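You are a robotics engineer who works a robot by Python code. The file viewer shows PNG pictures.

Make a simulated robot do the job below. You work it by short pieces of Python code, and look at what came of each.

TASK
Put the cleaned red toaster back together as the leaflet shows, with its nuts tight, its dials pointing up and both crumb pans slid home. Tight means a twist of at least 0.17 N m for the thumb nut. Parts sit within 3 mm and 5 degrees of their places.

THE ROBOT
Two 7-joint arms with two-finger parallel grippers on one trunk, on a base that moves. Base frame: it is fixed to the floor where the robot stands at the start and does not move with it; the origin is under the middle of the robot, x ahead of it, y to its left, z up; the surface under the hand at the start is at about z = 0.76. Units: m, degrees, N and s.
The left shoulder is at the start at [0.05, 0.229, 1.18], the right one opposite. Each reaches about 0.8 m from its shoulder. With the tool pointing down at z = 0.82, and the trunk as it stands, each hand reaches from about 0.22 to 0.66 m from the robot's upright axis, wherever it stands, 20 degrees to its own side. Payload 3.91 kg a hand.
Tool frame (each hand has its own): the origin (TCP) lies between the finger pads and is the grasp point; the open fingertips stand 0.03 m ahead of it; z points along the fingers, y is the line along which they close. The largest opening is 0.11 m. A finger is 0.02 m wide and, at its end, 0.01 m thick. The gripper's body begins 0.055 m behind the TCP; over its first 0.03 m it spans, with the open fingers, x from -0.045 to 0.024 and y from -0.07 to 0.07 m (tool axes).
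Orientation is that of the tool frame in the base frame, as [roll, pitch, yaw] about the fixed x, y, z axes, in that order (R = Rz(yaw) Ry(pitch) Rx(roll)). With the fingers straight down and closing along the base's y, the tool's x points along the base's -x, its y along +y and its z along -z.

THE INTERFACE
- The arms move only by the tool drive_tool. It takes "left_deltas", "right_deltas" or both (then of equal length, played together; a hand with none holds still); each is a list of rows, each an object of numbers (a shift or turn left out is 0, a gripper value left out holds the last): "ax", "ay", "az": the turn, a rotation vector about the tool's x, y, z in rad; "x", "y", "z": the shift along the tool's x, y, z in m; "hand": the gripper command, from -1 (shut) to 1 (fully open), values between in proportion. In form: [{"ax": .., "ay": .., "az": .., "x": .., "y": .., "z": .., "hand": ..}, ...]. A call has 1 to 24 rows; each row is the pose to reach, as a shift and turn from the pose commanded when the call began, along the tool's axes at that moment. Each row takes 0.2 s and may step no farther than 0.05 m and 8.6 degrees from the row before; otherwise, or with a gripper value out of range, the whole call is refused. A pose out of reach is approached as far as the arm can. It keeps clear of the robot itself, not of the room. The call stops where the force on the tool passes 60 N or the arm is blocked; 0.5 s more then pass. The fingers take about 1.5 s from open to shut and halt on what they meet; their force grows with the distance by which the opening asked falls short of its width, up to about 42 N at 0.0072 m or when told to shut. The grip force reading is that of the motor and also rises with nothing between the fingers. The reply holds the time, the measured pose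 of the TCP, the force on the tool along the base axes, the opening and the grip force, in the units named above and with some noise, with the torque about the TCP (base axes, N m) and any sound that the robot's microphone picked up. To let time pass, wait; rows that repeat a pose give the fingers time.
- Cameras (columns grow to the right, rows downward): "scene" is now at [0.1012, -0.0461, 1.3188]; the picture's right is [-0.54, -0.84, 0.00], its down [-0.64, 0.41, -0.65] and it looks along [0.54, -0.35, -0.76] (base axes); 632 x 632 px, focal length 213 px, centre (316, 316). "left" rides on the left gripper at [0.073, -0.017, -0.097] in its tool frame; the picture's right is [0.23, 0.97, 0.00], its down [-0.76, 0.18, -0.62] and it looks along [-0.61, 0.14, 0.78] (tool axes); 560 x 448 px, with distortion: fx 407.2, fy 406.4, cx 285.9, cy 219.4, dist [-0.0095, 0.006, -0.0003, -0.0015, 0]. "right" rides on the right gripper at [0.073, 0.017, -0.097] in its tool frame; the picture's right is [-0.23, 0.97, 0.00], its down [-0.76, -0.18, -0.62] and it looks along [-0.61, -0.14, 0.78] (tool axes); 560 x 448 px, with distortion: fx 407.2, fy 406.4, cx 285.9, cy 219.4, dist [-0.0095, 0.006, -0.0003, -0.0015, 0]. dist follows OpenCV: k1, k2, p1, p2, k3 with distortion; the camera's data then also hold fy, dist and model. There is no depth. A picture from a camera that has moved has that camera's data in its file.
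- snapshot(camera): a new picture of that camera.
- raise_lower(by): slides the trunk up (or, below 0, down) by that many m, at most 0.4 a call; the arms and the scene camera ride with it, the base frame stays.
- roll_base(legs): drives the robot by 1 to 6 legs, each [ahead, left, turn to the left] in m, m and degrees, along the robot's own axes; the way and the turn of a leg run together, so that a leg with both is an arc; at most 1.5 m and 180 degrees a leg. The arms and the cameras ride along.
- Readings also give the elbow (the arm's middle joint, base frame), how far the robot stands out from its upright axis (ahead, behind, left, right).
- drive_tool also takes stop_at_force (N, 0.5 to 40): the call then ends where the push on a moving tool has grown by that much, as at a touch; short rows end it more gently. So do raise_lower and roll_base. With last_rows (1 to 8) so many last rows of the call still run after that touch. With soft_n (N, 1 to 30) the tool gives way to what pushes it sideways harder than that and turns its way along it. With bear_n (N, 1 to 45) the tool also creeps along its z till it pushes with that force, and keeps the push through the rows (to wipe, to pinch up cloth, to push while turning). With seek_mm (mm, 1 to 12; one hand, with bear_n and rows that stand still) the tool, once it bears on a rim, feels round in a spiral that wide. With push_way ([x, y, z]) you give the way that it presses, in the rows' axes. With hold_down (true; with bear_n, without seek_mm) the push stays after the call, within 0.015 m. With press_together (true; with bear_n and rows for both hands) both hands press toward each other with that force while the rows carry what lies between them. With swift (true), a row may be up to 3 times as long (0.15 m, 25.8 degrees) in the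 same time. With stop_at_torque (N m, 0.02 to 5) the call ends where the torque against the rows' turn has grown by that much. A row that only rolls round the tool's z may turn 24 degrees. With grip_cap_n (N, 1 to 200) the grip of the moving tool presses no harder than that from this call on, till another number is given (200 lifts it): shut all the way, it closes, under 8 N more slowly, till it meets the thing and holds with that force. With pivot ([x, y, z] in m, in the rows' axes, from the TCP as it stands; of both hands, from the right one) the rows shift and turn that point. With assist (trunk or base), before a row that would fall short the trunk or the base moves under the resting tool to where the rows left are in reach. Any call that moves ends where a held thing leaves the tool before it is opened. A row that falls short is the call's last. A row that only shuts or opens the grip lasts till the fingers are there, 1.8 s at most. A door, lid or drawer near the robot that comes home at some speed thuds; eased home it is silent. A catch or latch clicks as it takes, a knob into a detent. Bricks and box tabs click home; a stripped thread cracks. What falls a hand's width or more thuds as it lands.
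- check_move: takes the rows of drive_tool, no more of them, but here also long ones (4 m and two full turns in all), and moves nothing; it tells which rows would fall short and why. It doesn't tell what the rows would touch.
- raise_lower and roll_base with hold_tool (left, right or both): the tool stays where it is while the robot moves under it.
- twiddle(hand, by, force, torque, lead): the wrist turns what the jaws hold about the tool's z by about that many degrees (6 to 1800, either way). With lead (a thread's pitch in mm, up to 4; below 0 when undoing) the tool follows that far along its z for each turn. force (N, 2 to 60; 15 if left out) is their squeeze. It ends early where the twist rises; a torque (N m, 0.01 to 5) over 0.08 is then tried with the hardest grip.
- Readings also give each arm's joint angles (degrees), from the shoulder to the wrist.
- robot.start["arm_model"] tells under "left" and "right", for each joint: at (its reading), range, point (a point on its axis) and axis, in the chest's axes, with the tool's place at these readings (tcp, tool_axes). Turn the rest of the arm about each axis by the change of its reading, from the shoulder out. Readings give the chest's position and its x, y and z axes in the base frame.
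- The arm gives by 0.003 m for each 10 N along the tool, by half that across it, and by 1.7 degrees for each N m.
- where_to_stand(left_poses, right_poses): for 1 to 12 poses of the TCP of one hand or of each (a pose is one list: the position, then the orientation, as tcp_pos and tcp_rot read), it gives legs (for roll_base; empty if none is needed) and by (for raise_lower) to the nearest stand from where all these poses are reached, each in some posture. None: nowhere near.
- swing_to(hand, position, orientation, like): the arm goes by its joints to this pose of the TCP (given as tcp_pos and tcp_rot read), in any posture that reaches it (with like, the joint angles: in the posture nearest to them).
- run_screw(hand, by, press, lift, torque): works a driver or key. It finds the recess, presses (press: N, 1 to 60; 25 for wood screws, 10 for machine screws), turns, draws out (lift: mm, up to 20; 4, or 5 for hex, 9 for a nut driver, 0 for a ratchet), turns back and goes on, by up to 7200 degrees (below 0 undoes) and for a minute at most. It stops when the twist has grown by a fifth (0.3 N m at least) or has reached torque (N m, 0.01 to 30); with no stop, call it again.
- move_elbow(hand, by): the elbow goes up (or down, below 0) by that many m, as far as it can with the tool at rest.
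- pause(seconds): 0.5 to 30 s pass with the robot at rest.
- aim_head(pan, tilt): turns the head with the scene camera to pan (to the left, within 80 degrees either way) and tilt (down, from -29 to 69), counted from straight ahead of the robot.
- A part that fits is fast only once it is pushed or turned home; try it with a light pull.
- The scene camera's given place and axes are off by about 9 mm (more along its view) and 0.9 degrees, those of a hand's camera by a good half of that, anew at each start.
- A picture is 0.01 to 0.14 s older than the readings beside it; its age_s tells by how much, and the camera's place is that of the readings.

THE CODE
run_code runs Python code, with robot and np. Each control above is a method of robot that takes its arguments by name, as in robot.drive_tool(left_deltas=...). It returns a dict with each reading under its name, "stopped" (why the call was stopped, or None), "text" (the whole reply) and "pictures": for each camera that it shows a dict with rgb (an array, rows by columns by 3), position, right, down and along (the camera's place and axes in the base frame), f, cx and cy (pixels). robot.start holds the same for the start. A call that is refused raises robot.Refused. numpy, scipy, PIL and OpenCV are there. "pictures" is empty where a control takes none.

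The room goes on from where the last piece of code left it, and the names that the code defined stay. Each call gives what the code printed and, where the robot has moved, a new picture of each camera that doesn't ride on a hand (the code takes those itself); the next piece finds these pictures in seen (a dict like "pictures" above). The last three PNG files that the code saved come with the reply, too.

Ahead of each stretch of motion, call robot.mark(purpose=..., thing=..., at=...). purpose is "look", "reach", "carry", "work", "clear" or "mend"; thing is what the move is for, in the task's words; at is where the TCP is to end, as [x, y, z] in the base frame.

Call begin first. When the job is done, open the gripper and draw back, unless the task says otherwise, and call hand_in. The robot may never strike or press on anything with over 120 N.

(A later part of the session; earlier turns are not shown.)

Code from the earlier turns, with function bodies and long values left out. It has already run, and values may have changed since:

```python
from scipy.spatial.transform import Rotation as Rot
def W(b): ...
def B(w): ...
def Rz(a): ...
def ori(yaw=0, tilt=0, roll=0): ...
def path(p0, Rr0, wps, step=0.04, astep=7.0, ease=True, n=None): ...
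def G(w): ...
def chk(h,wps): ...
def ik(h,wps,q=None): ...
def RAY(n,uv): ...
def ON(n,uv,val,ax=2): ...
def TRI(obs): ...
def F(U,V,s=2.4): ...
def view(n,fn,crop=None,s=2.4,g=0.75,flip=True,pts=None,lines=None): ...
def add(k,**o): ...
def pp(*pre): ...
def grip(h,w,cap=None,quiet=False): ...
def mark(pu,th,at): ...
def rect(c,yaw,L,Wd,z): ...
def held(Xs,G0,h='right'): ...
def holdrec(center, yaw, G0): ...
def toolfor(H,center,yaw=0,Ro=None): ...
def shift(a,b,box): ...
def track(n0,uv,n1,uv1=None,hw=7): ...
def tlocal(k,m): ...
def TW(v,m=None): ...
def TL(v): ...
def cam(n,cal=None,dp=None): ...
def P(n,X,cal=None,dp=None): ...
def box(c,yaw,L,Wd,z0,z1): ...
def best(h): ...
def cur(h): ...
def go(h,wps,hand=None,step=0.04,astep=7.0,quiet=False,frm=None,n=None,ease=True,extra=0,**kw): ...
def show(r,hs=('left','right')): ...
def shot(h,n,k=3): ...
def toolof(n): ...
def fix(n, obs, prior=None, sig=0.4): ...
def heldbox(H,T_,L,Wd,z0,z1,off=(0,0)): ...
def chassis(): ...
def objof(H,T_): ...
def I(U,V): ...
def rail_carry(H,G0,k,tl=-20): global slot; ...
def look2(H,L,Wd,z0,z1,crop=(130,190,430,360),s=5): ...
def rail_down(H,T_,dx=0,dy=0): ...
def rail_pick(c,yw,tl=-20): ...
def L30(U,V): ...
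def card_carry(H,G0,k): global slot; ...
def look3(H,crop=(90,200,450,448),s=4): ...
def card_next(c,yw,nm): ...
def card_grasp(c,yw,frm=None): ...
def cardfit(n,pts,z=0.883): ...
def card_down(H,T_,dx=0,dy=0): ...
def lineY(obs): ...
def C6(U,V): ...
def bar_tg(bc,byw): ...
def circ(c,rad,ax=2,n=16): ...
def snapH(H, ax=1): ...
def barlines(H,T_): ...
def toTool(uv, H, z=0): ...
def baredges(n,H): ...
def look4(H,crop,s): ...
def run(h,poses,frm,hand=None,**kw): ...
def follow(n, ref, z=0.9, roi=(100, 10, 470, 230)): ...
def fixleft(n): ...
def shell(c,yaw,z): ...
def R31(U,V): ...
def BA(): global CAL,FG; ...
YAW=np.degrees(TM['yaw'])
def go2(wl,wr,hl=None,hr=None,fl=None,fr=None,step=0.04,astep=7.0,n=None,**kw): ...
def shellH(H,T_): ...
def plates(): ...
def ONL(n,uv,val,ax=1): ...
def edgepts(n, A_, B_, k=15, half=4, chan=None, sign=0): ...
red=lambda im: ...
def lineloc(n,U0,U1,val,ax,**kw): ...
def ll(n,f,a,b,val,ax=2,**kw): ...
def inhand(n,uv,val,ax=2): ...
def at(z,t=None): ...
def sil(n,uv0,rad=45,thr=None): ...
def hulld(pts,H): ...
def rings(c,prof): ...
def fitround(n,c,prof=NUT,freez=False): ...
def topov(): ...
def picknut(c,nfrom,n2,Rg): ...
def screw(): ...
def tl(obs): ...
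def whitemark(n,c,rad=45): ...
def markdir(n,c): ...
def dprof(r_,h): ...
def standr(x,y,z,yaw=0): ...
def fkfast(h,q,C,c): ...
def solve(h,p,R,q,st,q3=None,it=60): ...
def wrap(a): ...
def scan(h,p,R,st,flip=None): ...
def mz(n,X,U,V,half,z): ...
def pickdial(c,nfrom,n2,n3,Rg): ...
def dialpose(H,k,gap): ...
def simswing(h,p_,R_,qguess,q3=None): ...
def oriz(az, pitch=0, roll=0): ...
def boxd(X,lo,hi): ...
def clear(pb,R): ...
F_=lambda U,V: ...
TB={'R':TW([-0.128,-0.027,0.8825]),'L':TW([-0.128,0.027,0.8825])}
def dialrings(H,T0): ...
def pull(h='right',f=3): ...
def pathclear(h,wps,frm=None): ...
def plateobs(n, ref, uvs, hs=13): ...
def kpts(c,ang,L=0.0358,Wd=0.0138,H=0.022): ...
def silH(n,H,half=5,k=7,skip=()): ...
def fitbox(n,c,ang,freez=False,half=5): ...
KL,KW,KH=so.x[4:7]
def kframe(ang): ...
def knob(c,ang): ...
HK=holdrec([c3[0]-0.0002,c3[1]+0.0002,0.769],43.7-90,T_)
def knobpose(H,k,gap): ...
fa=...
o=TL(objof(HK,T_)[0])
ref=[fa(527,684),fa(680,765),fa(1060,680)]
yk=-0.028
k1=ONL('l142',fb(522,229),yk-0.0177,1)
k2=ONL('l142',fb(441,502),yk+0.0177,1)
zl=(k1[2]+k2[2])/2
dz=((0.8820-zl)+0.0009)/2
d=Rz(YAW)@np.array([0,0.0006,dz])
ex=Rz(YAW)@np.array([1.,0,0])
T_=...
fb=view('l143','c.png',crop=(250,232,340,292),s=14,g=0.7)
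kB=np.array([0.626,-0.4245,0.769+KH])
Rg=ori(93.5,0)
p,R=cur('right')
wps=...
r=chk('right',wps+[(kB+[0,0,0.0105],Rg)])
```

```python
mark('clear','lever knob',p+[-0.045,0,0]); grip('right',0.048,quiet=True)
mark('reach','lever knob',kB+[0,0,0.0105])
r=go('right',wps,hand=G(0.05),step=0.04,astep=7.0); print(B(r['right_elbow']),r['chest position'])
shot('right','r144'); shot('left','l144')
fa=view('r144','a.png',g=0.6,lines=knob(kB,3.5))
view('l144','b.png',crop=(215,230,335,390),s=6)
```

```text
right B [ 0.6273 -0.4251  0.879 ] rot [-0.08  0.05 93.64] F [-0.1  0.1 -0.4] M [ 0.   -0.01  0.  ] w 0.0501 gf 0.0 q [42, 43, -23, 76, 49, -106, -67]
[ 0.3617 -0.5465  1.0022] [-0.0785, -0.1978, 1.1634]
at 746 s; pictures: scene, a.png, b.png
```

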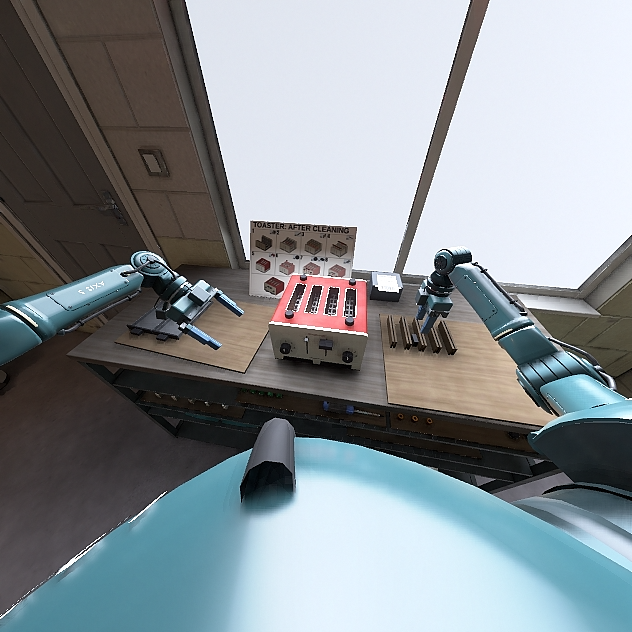

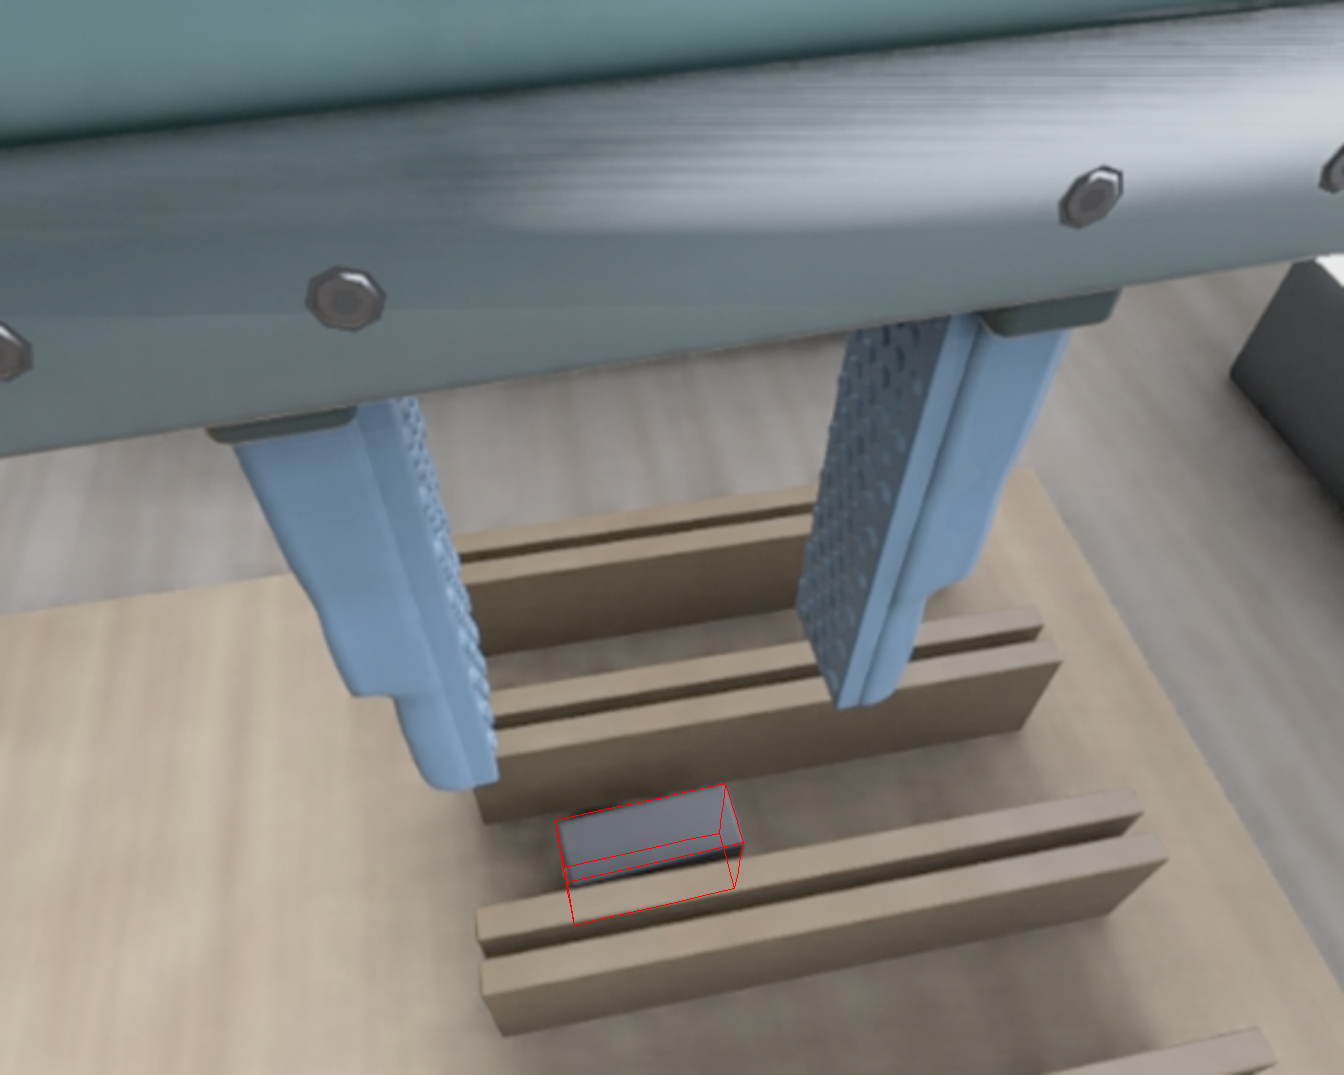

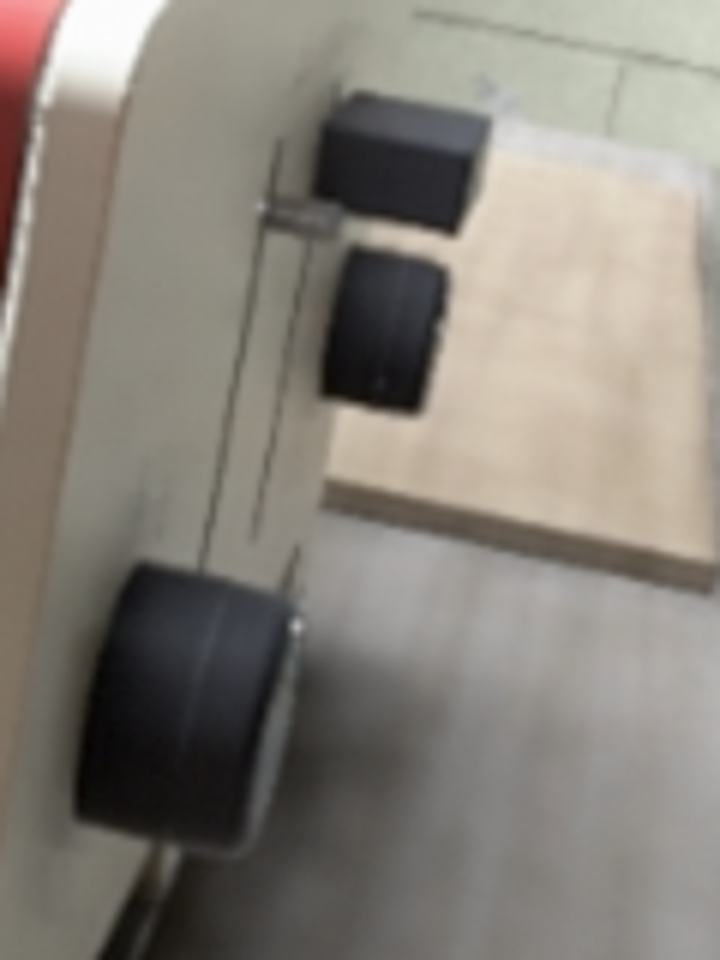

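```python
print('left strip base',[np.round(ON('r144',F(*u),0.769),4) for u in((484,824),(1020,728))])
print('tri top',TRI({'r144':F(476,908),'r128':F(136,776)}),TRI({'r144':F(1130,789),'r128':F(102,990)}),TRI({'r144':F(1061,658),'r128':F(200,984)}))
for z in (0.80,0.804,0.809):
    print(z,'right strip inner top',[np.round(ON('r144',F(*u),z)[:2],4) for u in((476,908),(1130,789))],'left strip inner top',[np.round(ON('r144',F(*u),z)[:2],4) for u in((500,755),(1061,658))])
fa=view('r144','a.png',crop=(215,310,330,390),s=10,g=0.6)
```

```text
left strip base [array([ 0.5911, -0.4062,  0.769 ]), array([ 0.7207, -0.4027,  0.769 ])]
tri top (array([ 0.5921, -0.437 ,  0.8006]), {'r144': array([ 0.1, -1.3]), 'r128': array([-0.8, -0.4])}) (array([ 0.7206, -0.4343,  0.8008]), {'r144': array([-0.1, -0.6]), 'r128': array([-0.3, -0.2])}) (array([ 0.7199, -0.4036,  0.8007]), {'r144': array([-0. , -1.2]), 'r128': array([-0.6, -0.4])})
0.8 right strip inner top [array([ 0.5921, -0.4362]), array([ 0.7212, -0.4337])] left strip inner top [array([ 0.5985, -0.406 ]), array([ 0.7206, -0.4025])]
0.804 right strip inner top [array([ 0.5926, -0.4377]), array([ 0.7188, -0.4352])] left strip inner top [array([ 0.5988, -0.4082]), array([ 0.7183, -0.4047])]
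0.809 right strip inner top [array([ 0.5932, -0.4395]), array([ 0.7159, -0.4371])] left strip inner top [array([ 0.5992, -0.4108]), array([ 0.7153, -0.4074])]
at 746 s; pictures: a.png
```

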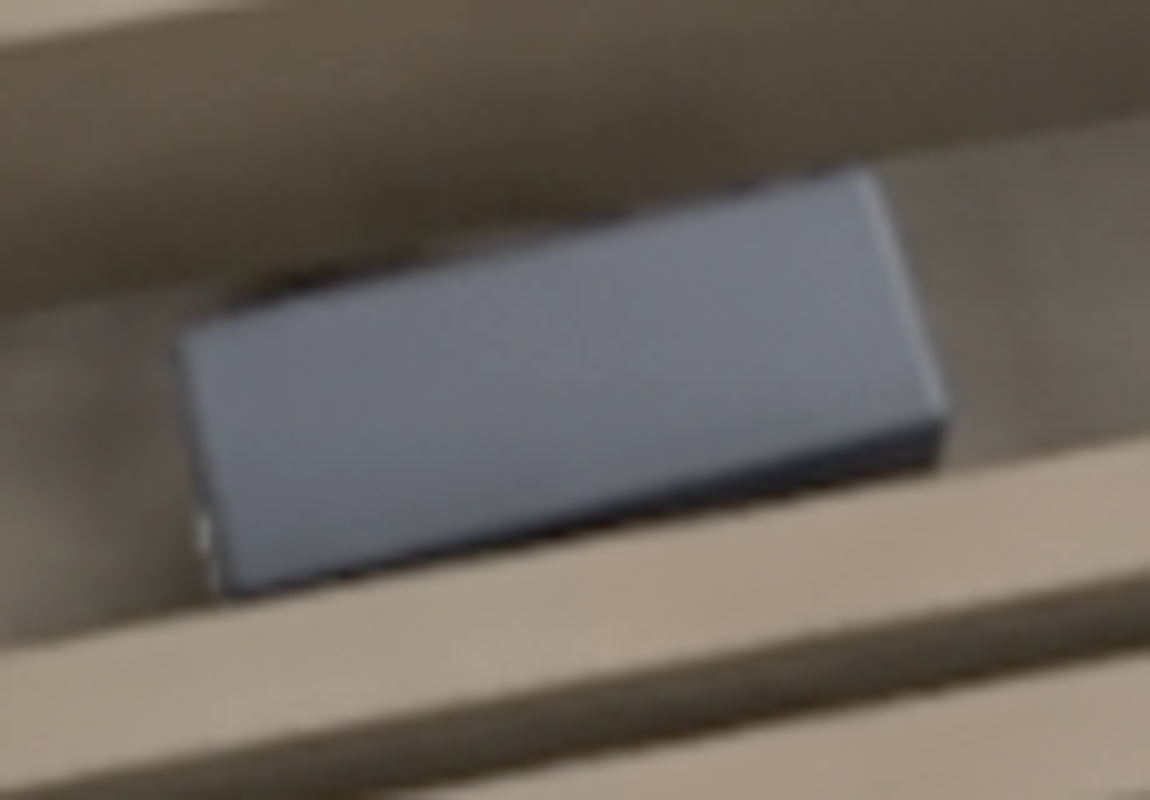

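```python
K4=np.array([ON('r144',fa(*u),0.7935) for u in((180,338),(868,165),(948,415),(228,598))]); c=K4.mean(0); e=K4[1]+K4[2]-K4[0]-K4[3]; a=np.degrees(np.arctan2(e[1],e[0])); print(K4,c,a)
T_=toolof('r144'); Rg=ori(93.0,0); t=np.array([c[0],-0.4213])
r=run('right',[(np.r_[t,z],Rg) for z in (0.862,0.842)],T_)
shot('right','r145'); T_=toolof('r145')
fa=view('r145','a.png',g=0.6,lines=knob(np.r_[c[:2],0.7935],a)+[[[0.592,-0.4362,0.8],[0.72,-0.4337,0.8]],[[0.592,-0.4061,0.8],[0.72,-0.4025,0.8]]])
```

```text
[[ 0.6086 -0.42    0.7935]
 [ 0.6431 -0.4165  0.7935]
 [ 0.6441 -0.4297  0.7935]
 [ 0.6095 -0.4329  0.7935]] [ 0.6263 -0.4248  0.7935] 5.464482964633891
right B [ 0.6271 -0.4201  0.8441] rot [ 0.1   0.2  93.15] F [ 0.2 -0.1  0.3] M [-0.01  0.01  0.03] w 0.0501 gf 0.2 q [40, 41, -24, 73, 48, -101, -67]
at 747 s; pictures: scene, a.png
```

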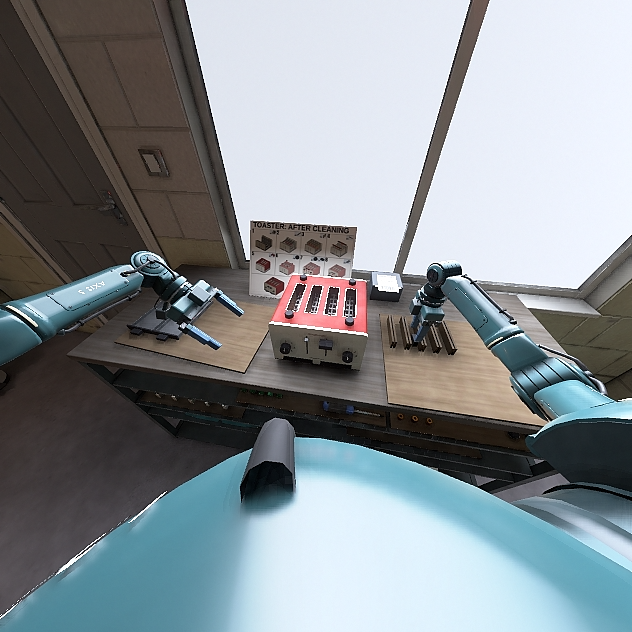

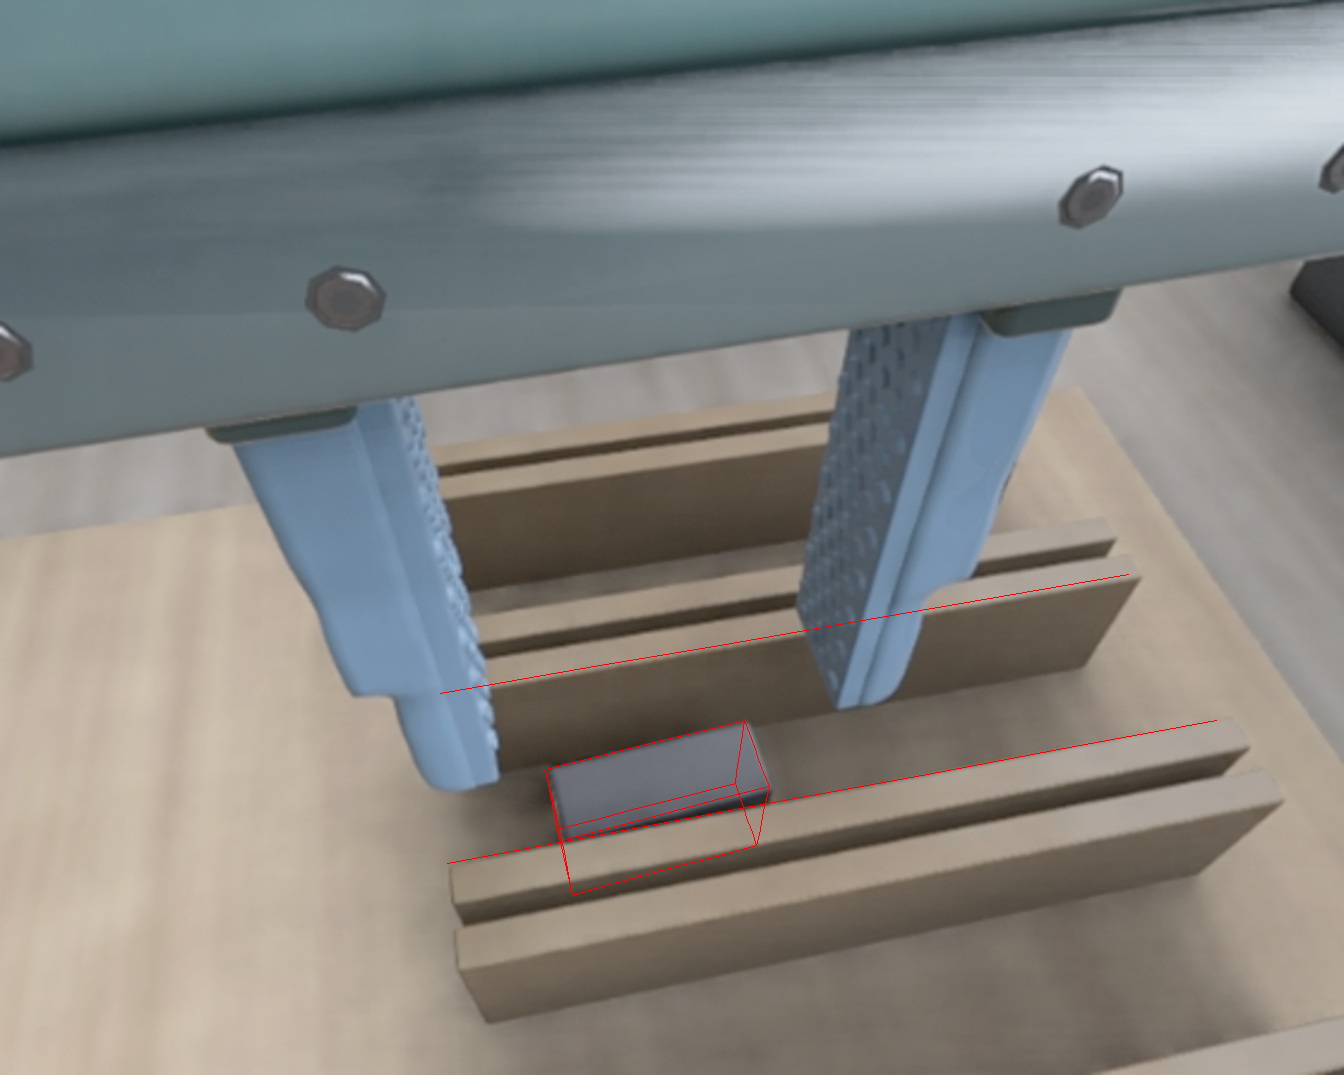

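```python
t=np.array([0.6268,-0.4215])
r=run('right',[(np.r_[t,z],Rg) for z in (0.835,0.825,0.815,0.808,0.8052,0.8052)],T_,stop_at_force=5)
if not r['stopped']:
    r=grip('right',0.0)
shot('right','r146'); T_=toolof('r146')
fa=view('r146','a.png',crop=(190,200,370,360),s=6,g=0.6,lines=knob(np.r_[c[:2],0.7935],3))
```

```text
right B [ 0.6264 -0.4215  0.8044] rot [ 0.11  0.15 93.14] F [ 0.5 -0.6  0.4] M [ 0.03  0.01 -0.01] w 0.0501 gf 0.0 q [37, 40, -25, 69, 46, -96, -68]
right B [ 0.6267 -0.4214  0.8053] rot [ 0.01  0.12 92.74] F [ 0.3  0.2 -0.2] M [ 0.01 -0.03  0.  ] w 0.0354 gf 42.1 q [37, 40, -25, 69, 46, -96, -68]
at 750 s; pictures: scene, a.png
```

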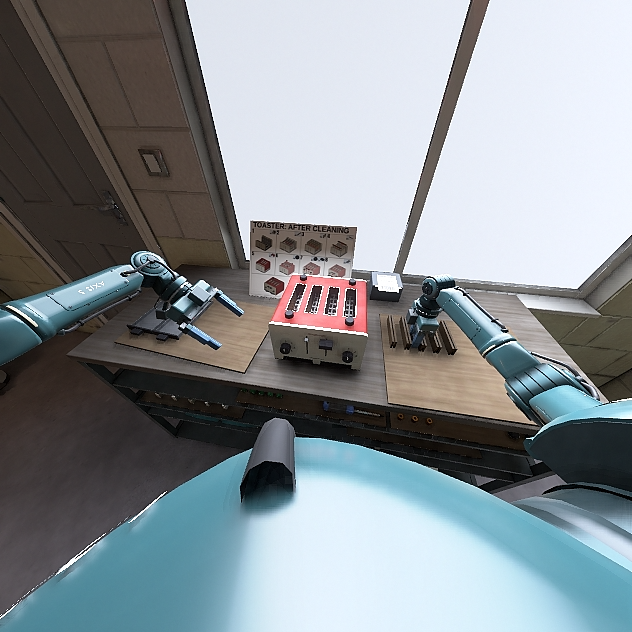

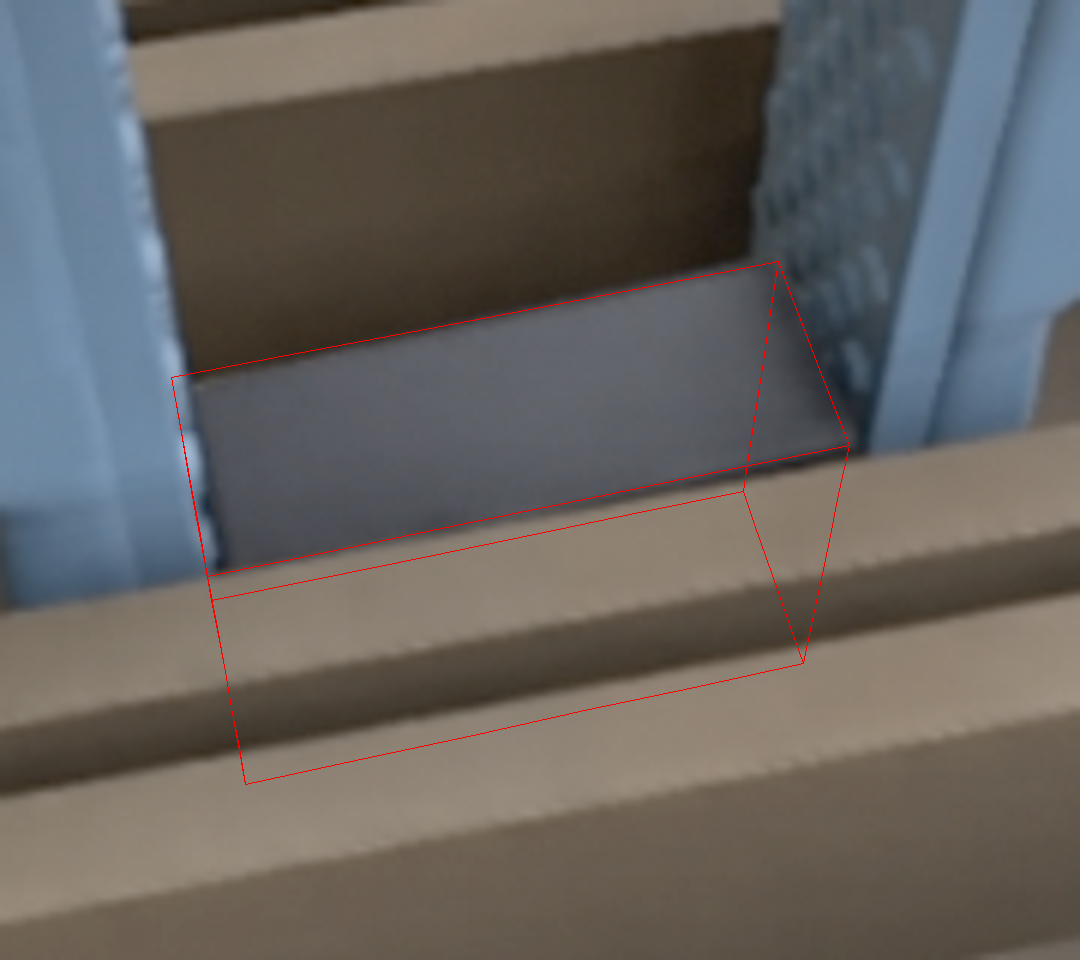

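```python
HK0=HK
HK=holdrec([0.6268,-0.4247,0.769],3.5-90,T_); print(HK)
TB['L']=TW([-0.128,0.027,0.8827])
ph,Rh_=knobpose(HK,'L',0.035); p=T_[0]
wps=[(p+[0,0,0.055],Rg),(kB+[-0.04,-0.003,0.11],ori(102,-7)),(np.array([0.48,-0.385,0.905]),oriz(-30,50)),(np.array([0.405,-0.25,0.895]),oriz(-5,14)),(ph+[-0.012,-0.04,0.0],Rh_),(ph,Rh_)]
print(pathclear('right',wps)); r=chk('right',wps)
if 'every' in r['text']:
    mark('carry','lever knob',knobpose(HK,'L',0.0)[0])
    r=go('right',wps,frm=T_,step=0.04,astep=7.3); print(B(r['right_elbow']))
    shot('right','r147'); shot('left','l147'); T_=toolof('r147'); print(TL(objof(HK,T_)[0]))
    fa=view('r147','a.png',crop=(170,220,400,420),s=5,g=0.55,pts=[TB['L']]); fb=view('l147','c.png',crop=(250,232,340,300),s=14,g=0.7,pts=[TB['L']])
```

```text
(array([0.0032, 0.0001, 0.0363]), array([[ 0.9999, -0.0132,  0.0022],
       [-0.0132, -0.9999,  0.0002],
       [ 0.0022, -0.0002, -1.    ]]))
[0.013 0.038 0.018]
every row is in reach
right B [ 0.4088 -0.0968  0.8808] rot [-97.14  89.13  83.94] F [-0.5 -0.4 -0.2] M [-0.01 -0.01 -0.01] w 0.0353 gf 41.4 q [21, 10, -76, 99, -68, -96, -94]
[ 0.2492 -0.3989  0.8761]
[-0.1654  0.0261  0.8841]
at 755 s; pictures: scene, a.png, c.png
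```

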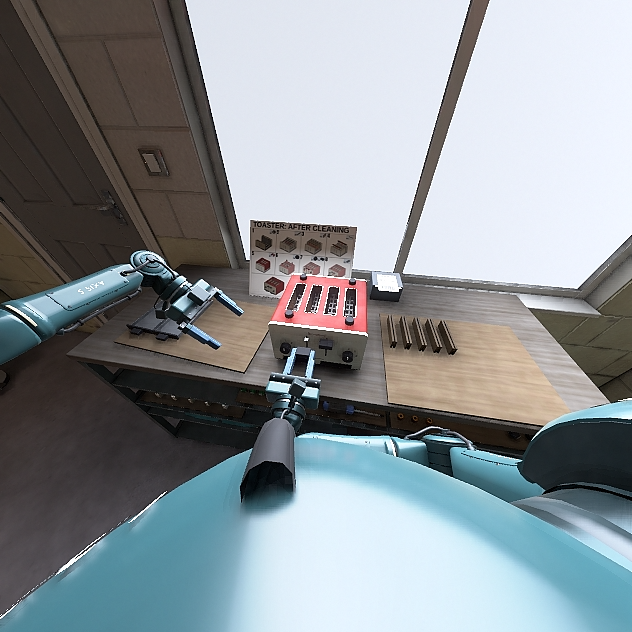

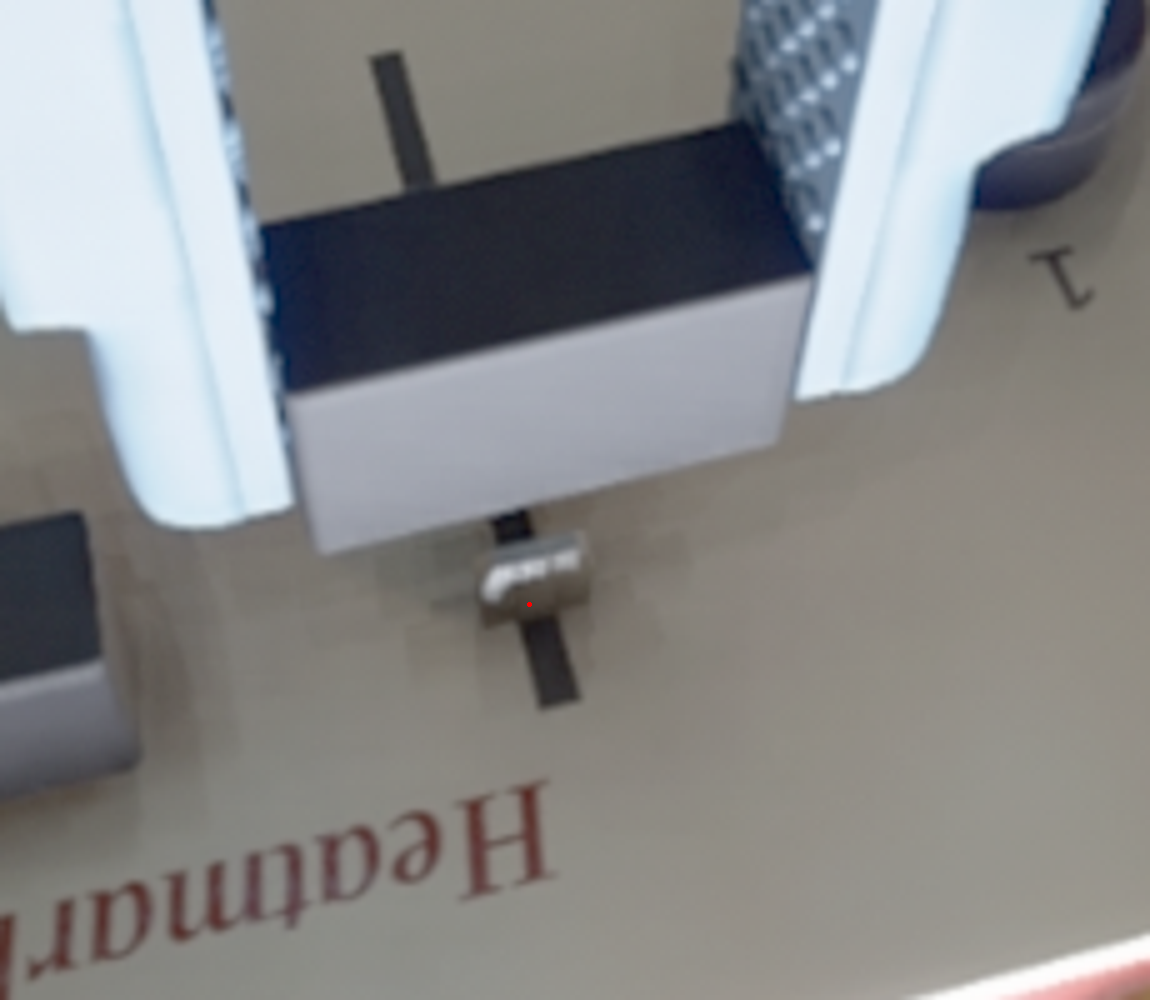

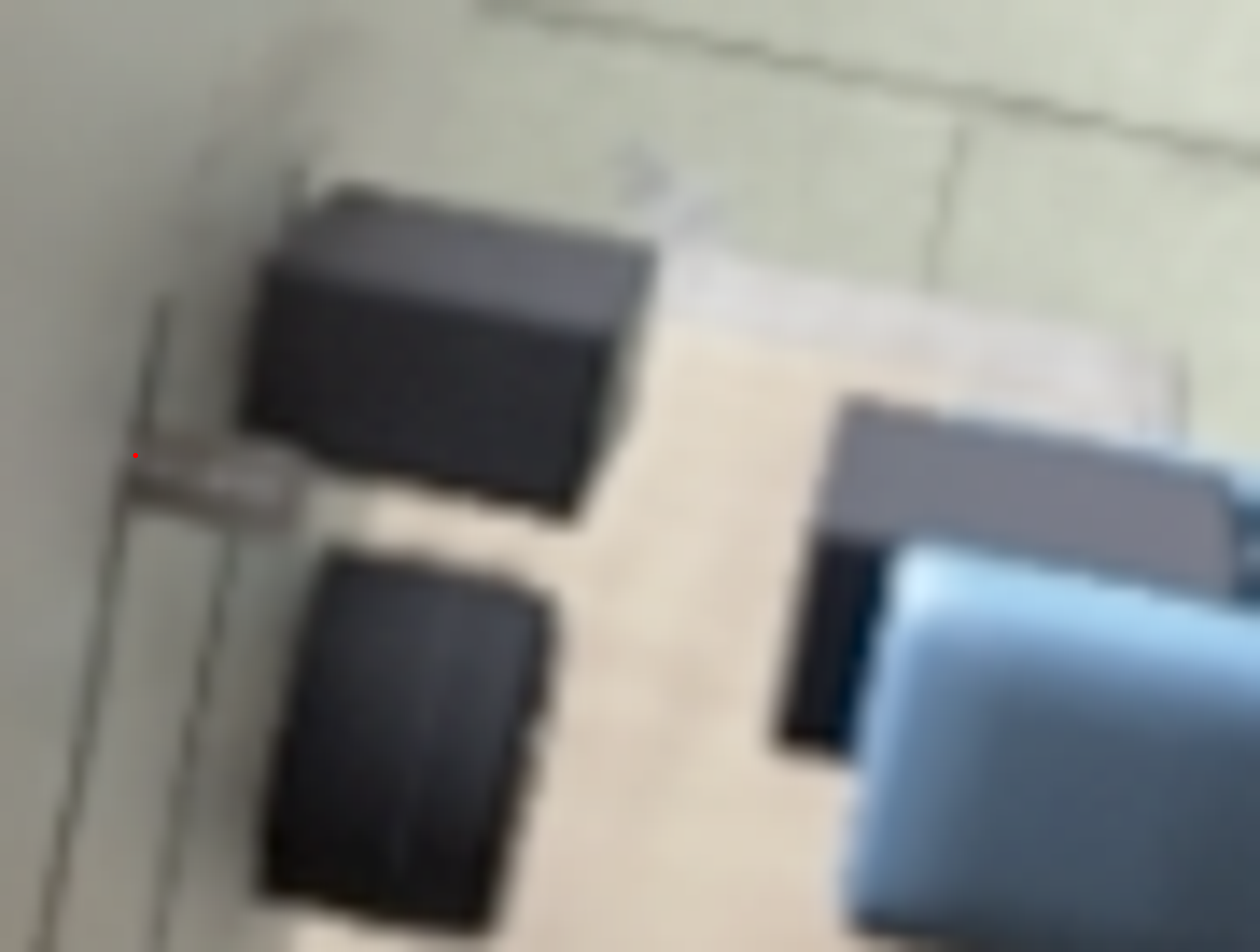

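```python
yk=0.0263
k1=ONL('l147',fb(843,397),yk-0.0177,1);k2=ONL('l147',fb(772,747),yk+0.0177,1); t1=ONL('l147',fb(215,441),0.0222,1);t2=ONL('l147',fb(205,519),0.0322,1)
print('left: knob',k1,k2,(k1[2]+k2[2])/2,'tab',t1,t2,(t1[2]+t2[2])/2)
print('right: tab base top corners',ONL('r147',fa(482,630),-0.128,0),ONL('r147',fa(592,603),-0.128,0),'slot top',ONL('r147',fa(560,704),-0.128,0),'slot bot',ONL('r147',fa(386,55),-0.128,0))
print('knob top edge of base',ONL('r147',fa(318,556),-0.1654,0),ONL('r147',fa(778,441),-0.1654,0),'face top',ONL('r147',fa(287,396),-0.1895,0),ONL('r147',fa(812,272),-0.1895,0))
print('first knob in r141: face top',ONL('r141',np.array([560,448])-np.array([170+285/5,220+355/5]),-0.1887,0),ONL('r141',np.array([560,448])-np.array([170+795/5,220+250/5]),-0.1887,0))
o,Ro=objof(HK,T_); print(TL(o),np.round(Rz(-YAW)@Ro,4))
```

```text
left: knob [-0.1671  0.0086  0.891 ] [-0.1675  0.044   0.878 ] 0.8844798658251987 tab [-0.1318  0.0222  0.8834] [-0.1333  0.0322  0.8811] 0.8822457157049546
right: tab base top corners [-0.128   0.0223  0.8841] [-0.128   0.0325  0.884 ] slot top [-0.128   0.0274  0.8923] slot bot [-0.128   0.0273  0.8173]
knob top edge of base [-0.1654  0.0087  0.8912] [-0.1654  0.0439  0.8903] face top [-0.1895  0.0084  0.8916] [-0.1895  0.0435  0.8907]
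first knob in r141: face top [-0.1887 -0.0433  0.8913] [-0.1887 -0.0092  0.891 ]
[-0.1654  0.0261  0.8841] [[ 0.0003 -0.003  -1.    ]
 [-0.0018  1.     -0.003 ]
 [ 1.      0.0018  0.0003]]
at 755 s; pictures: none, as the robot has not moved
```

```python
o,Ro=objof(HK,T_); ex=Rz(YAW)@np.array([1.,0,0])
Rn=Rot.from_rotvec(ex*np.radians(1.2)).as_matrix()@Ro
tg=np.array([0.0261+0.0011,0.8841-0.0015])
r=run('right',[toolfor(HK,TW([-0.128-g,*tg]),Ro=Rn) for g in (0.031,0.022,0.0145)],T_)
shot('right','r148'); shot('left','l148'); T_=toolof('r148'); o=TL(objof(HK,T_)[0]); print(o)
ref=[fa(560,704),fa(500,840),fa(330,890)]
e=plateobs('r148','r147',ref); print(e); m=np.median(e[:,1:],0)/1e3
d2=tg-(o[1:]-m); print('left to go',d2)
fb=view('l148','c.png',crop=(250,232,340,300),s=14,g=0.7)
view('r148','a.png',crop=(170,220,400,420),s=5,g=0.55)
```

```text
right B [ 0.432  -0.0965  0.8776] rot [-99.83  87.74  81.28] F [-0.1 -0.  -0.6] M [0.   0.   0.02] w 0.0353 gf 42.1 q [23, 10, -74, 97, -66, -94, -91]
[-0.1423  0.026   0.8811]
[[ 0.97 -0.1  -1.  ]
 [ 0.99 -0.2  -1.  ]
 [ 0.97 -0.3  -1.  ]]
left to go [0.001  0.0005]
at 756 s; pictures: scene, c.png, a.png
```

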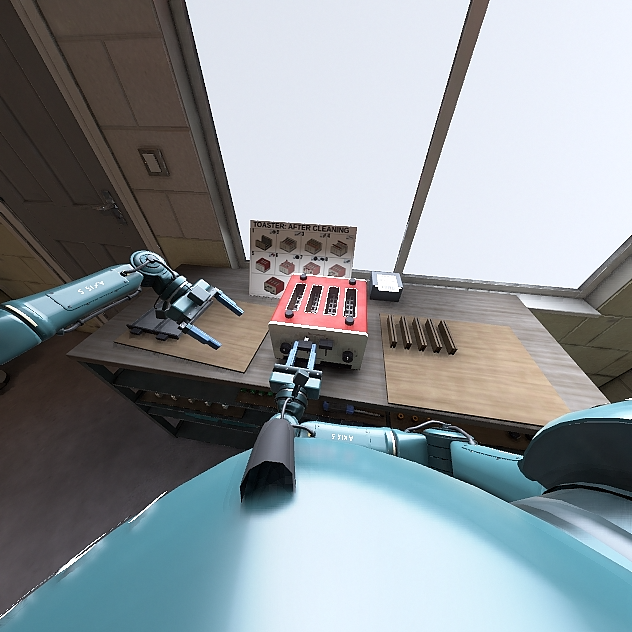

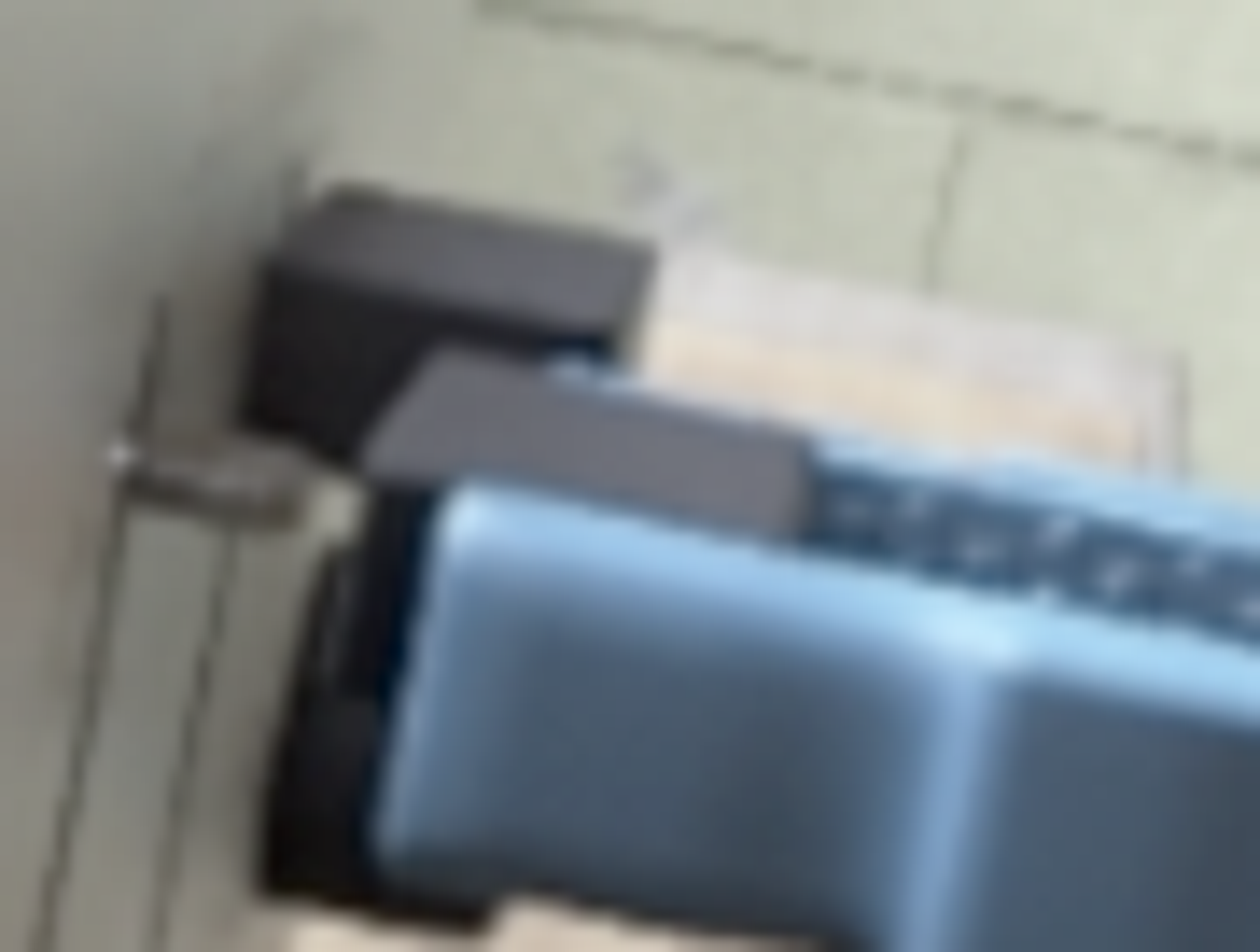

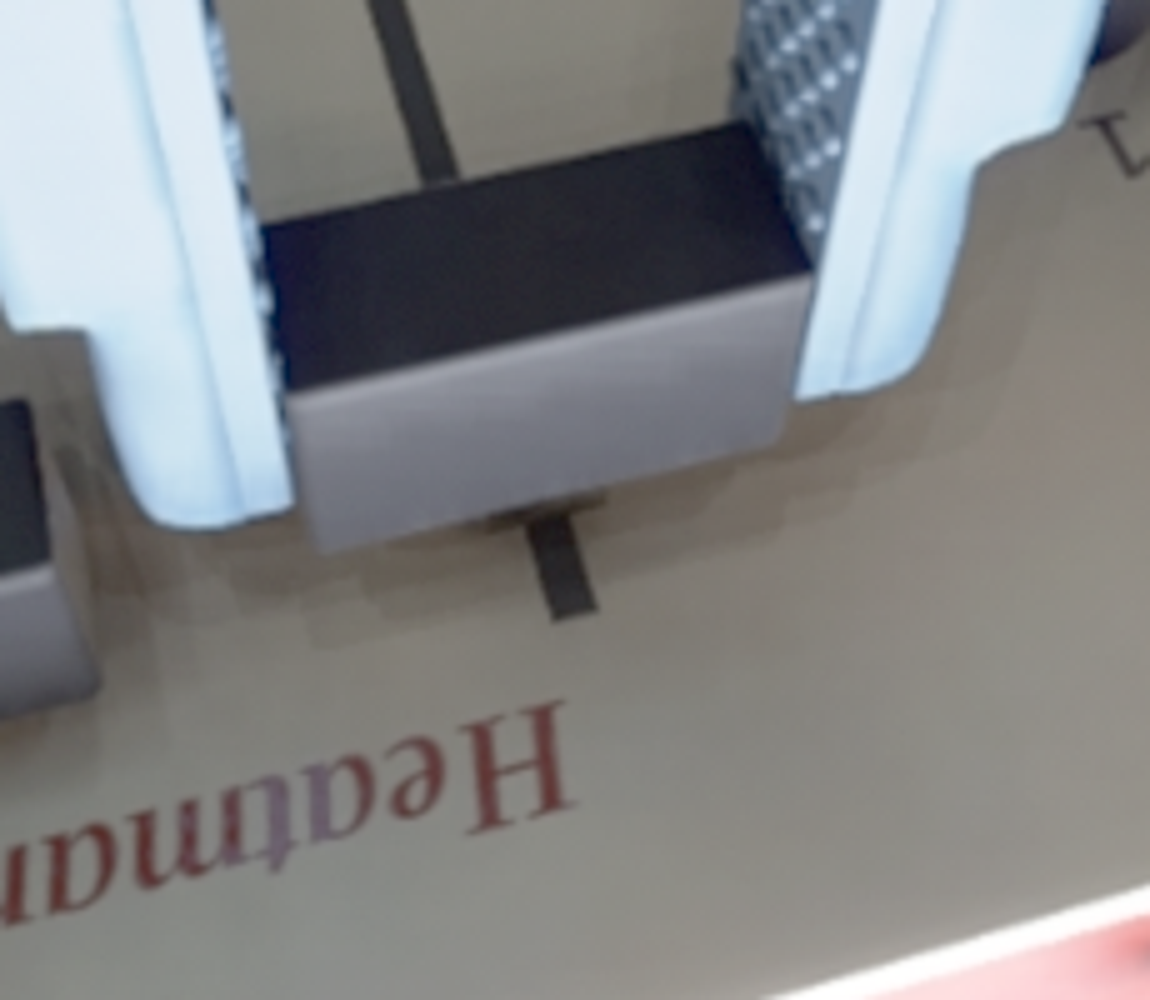

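```python
p,R=T_; d=Rz(YAW)@np.array([0,0.0008,0.0003])
r=run('right',[(p+d+ex*g,R) for g in (0.001,0.003,0.005,0.008,0.011,0.014,0.016,0.018,0.019)],T_,stop_at_force=6)
shot('right','r149'); shot('left','l149'); T_=toolof('r149'); print(TL(objof(HK,T_)[0]))
if 'snap' in r['text']:
    mark('work','lever knob',T_[0]); r=pull(); shot('right','r149'); shot('left','l149'); T_=toolof('r149'); print(TL(objof(HK,T_)[0]))
fb=view('l149','c.png',crop=(250,232,340,300),s=14,g=0.7)
view('r149','a.png',g=0.55)
```

```text
STOPPED: stopped in row 9 (right hand): the force on the tool changed by as much as was asked; the commanded pose now lies on the row's line, as far along as the tool got
right B [ 0.4466 -0.095   0.8785] rot [-94.15  87.71  86.52] F [-1.5  0.2 -0.5] M [-0.    0.01  0.01] w 0.0353 gf 41.9 q [24, 10, -73, 95, -64, -92, -90]
  > heard: snap
  > stopped in row 9 (right hand): the force on the tool changed by as much as was asked; the commanded pose now lies on the row's line, as far along as the tool got
[-0.1276  0.027   0.8818]
STOPPED: stopped in row 4 (right hand): the force on the tool changed by as much as was asked; the commanded pose now lies on the row's line, as far along as the tool got
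right B [ 0.4466 -0.0951  0.8785] rot [-92.94  87.71  87.76] F [ 0.3  0.3 -0.7] M [ 0.05  0.06 -0.05] w 0.0353 gf 41.9 q [24, 10, -73, 95, -64, -92, -90]
  > stopped in row 4 (right hand): the force on the tool changed by as much as was asked; the commanded pose now lies on the row's line, as far along as the tool got
[-0.1276  0.0269  0.8818]
at 759 s; pictures: scene, c.png, a.png
```

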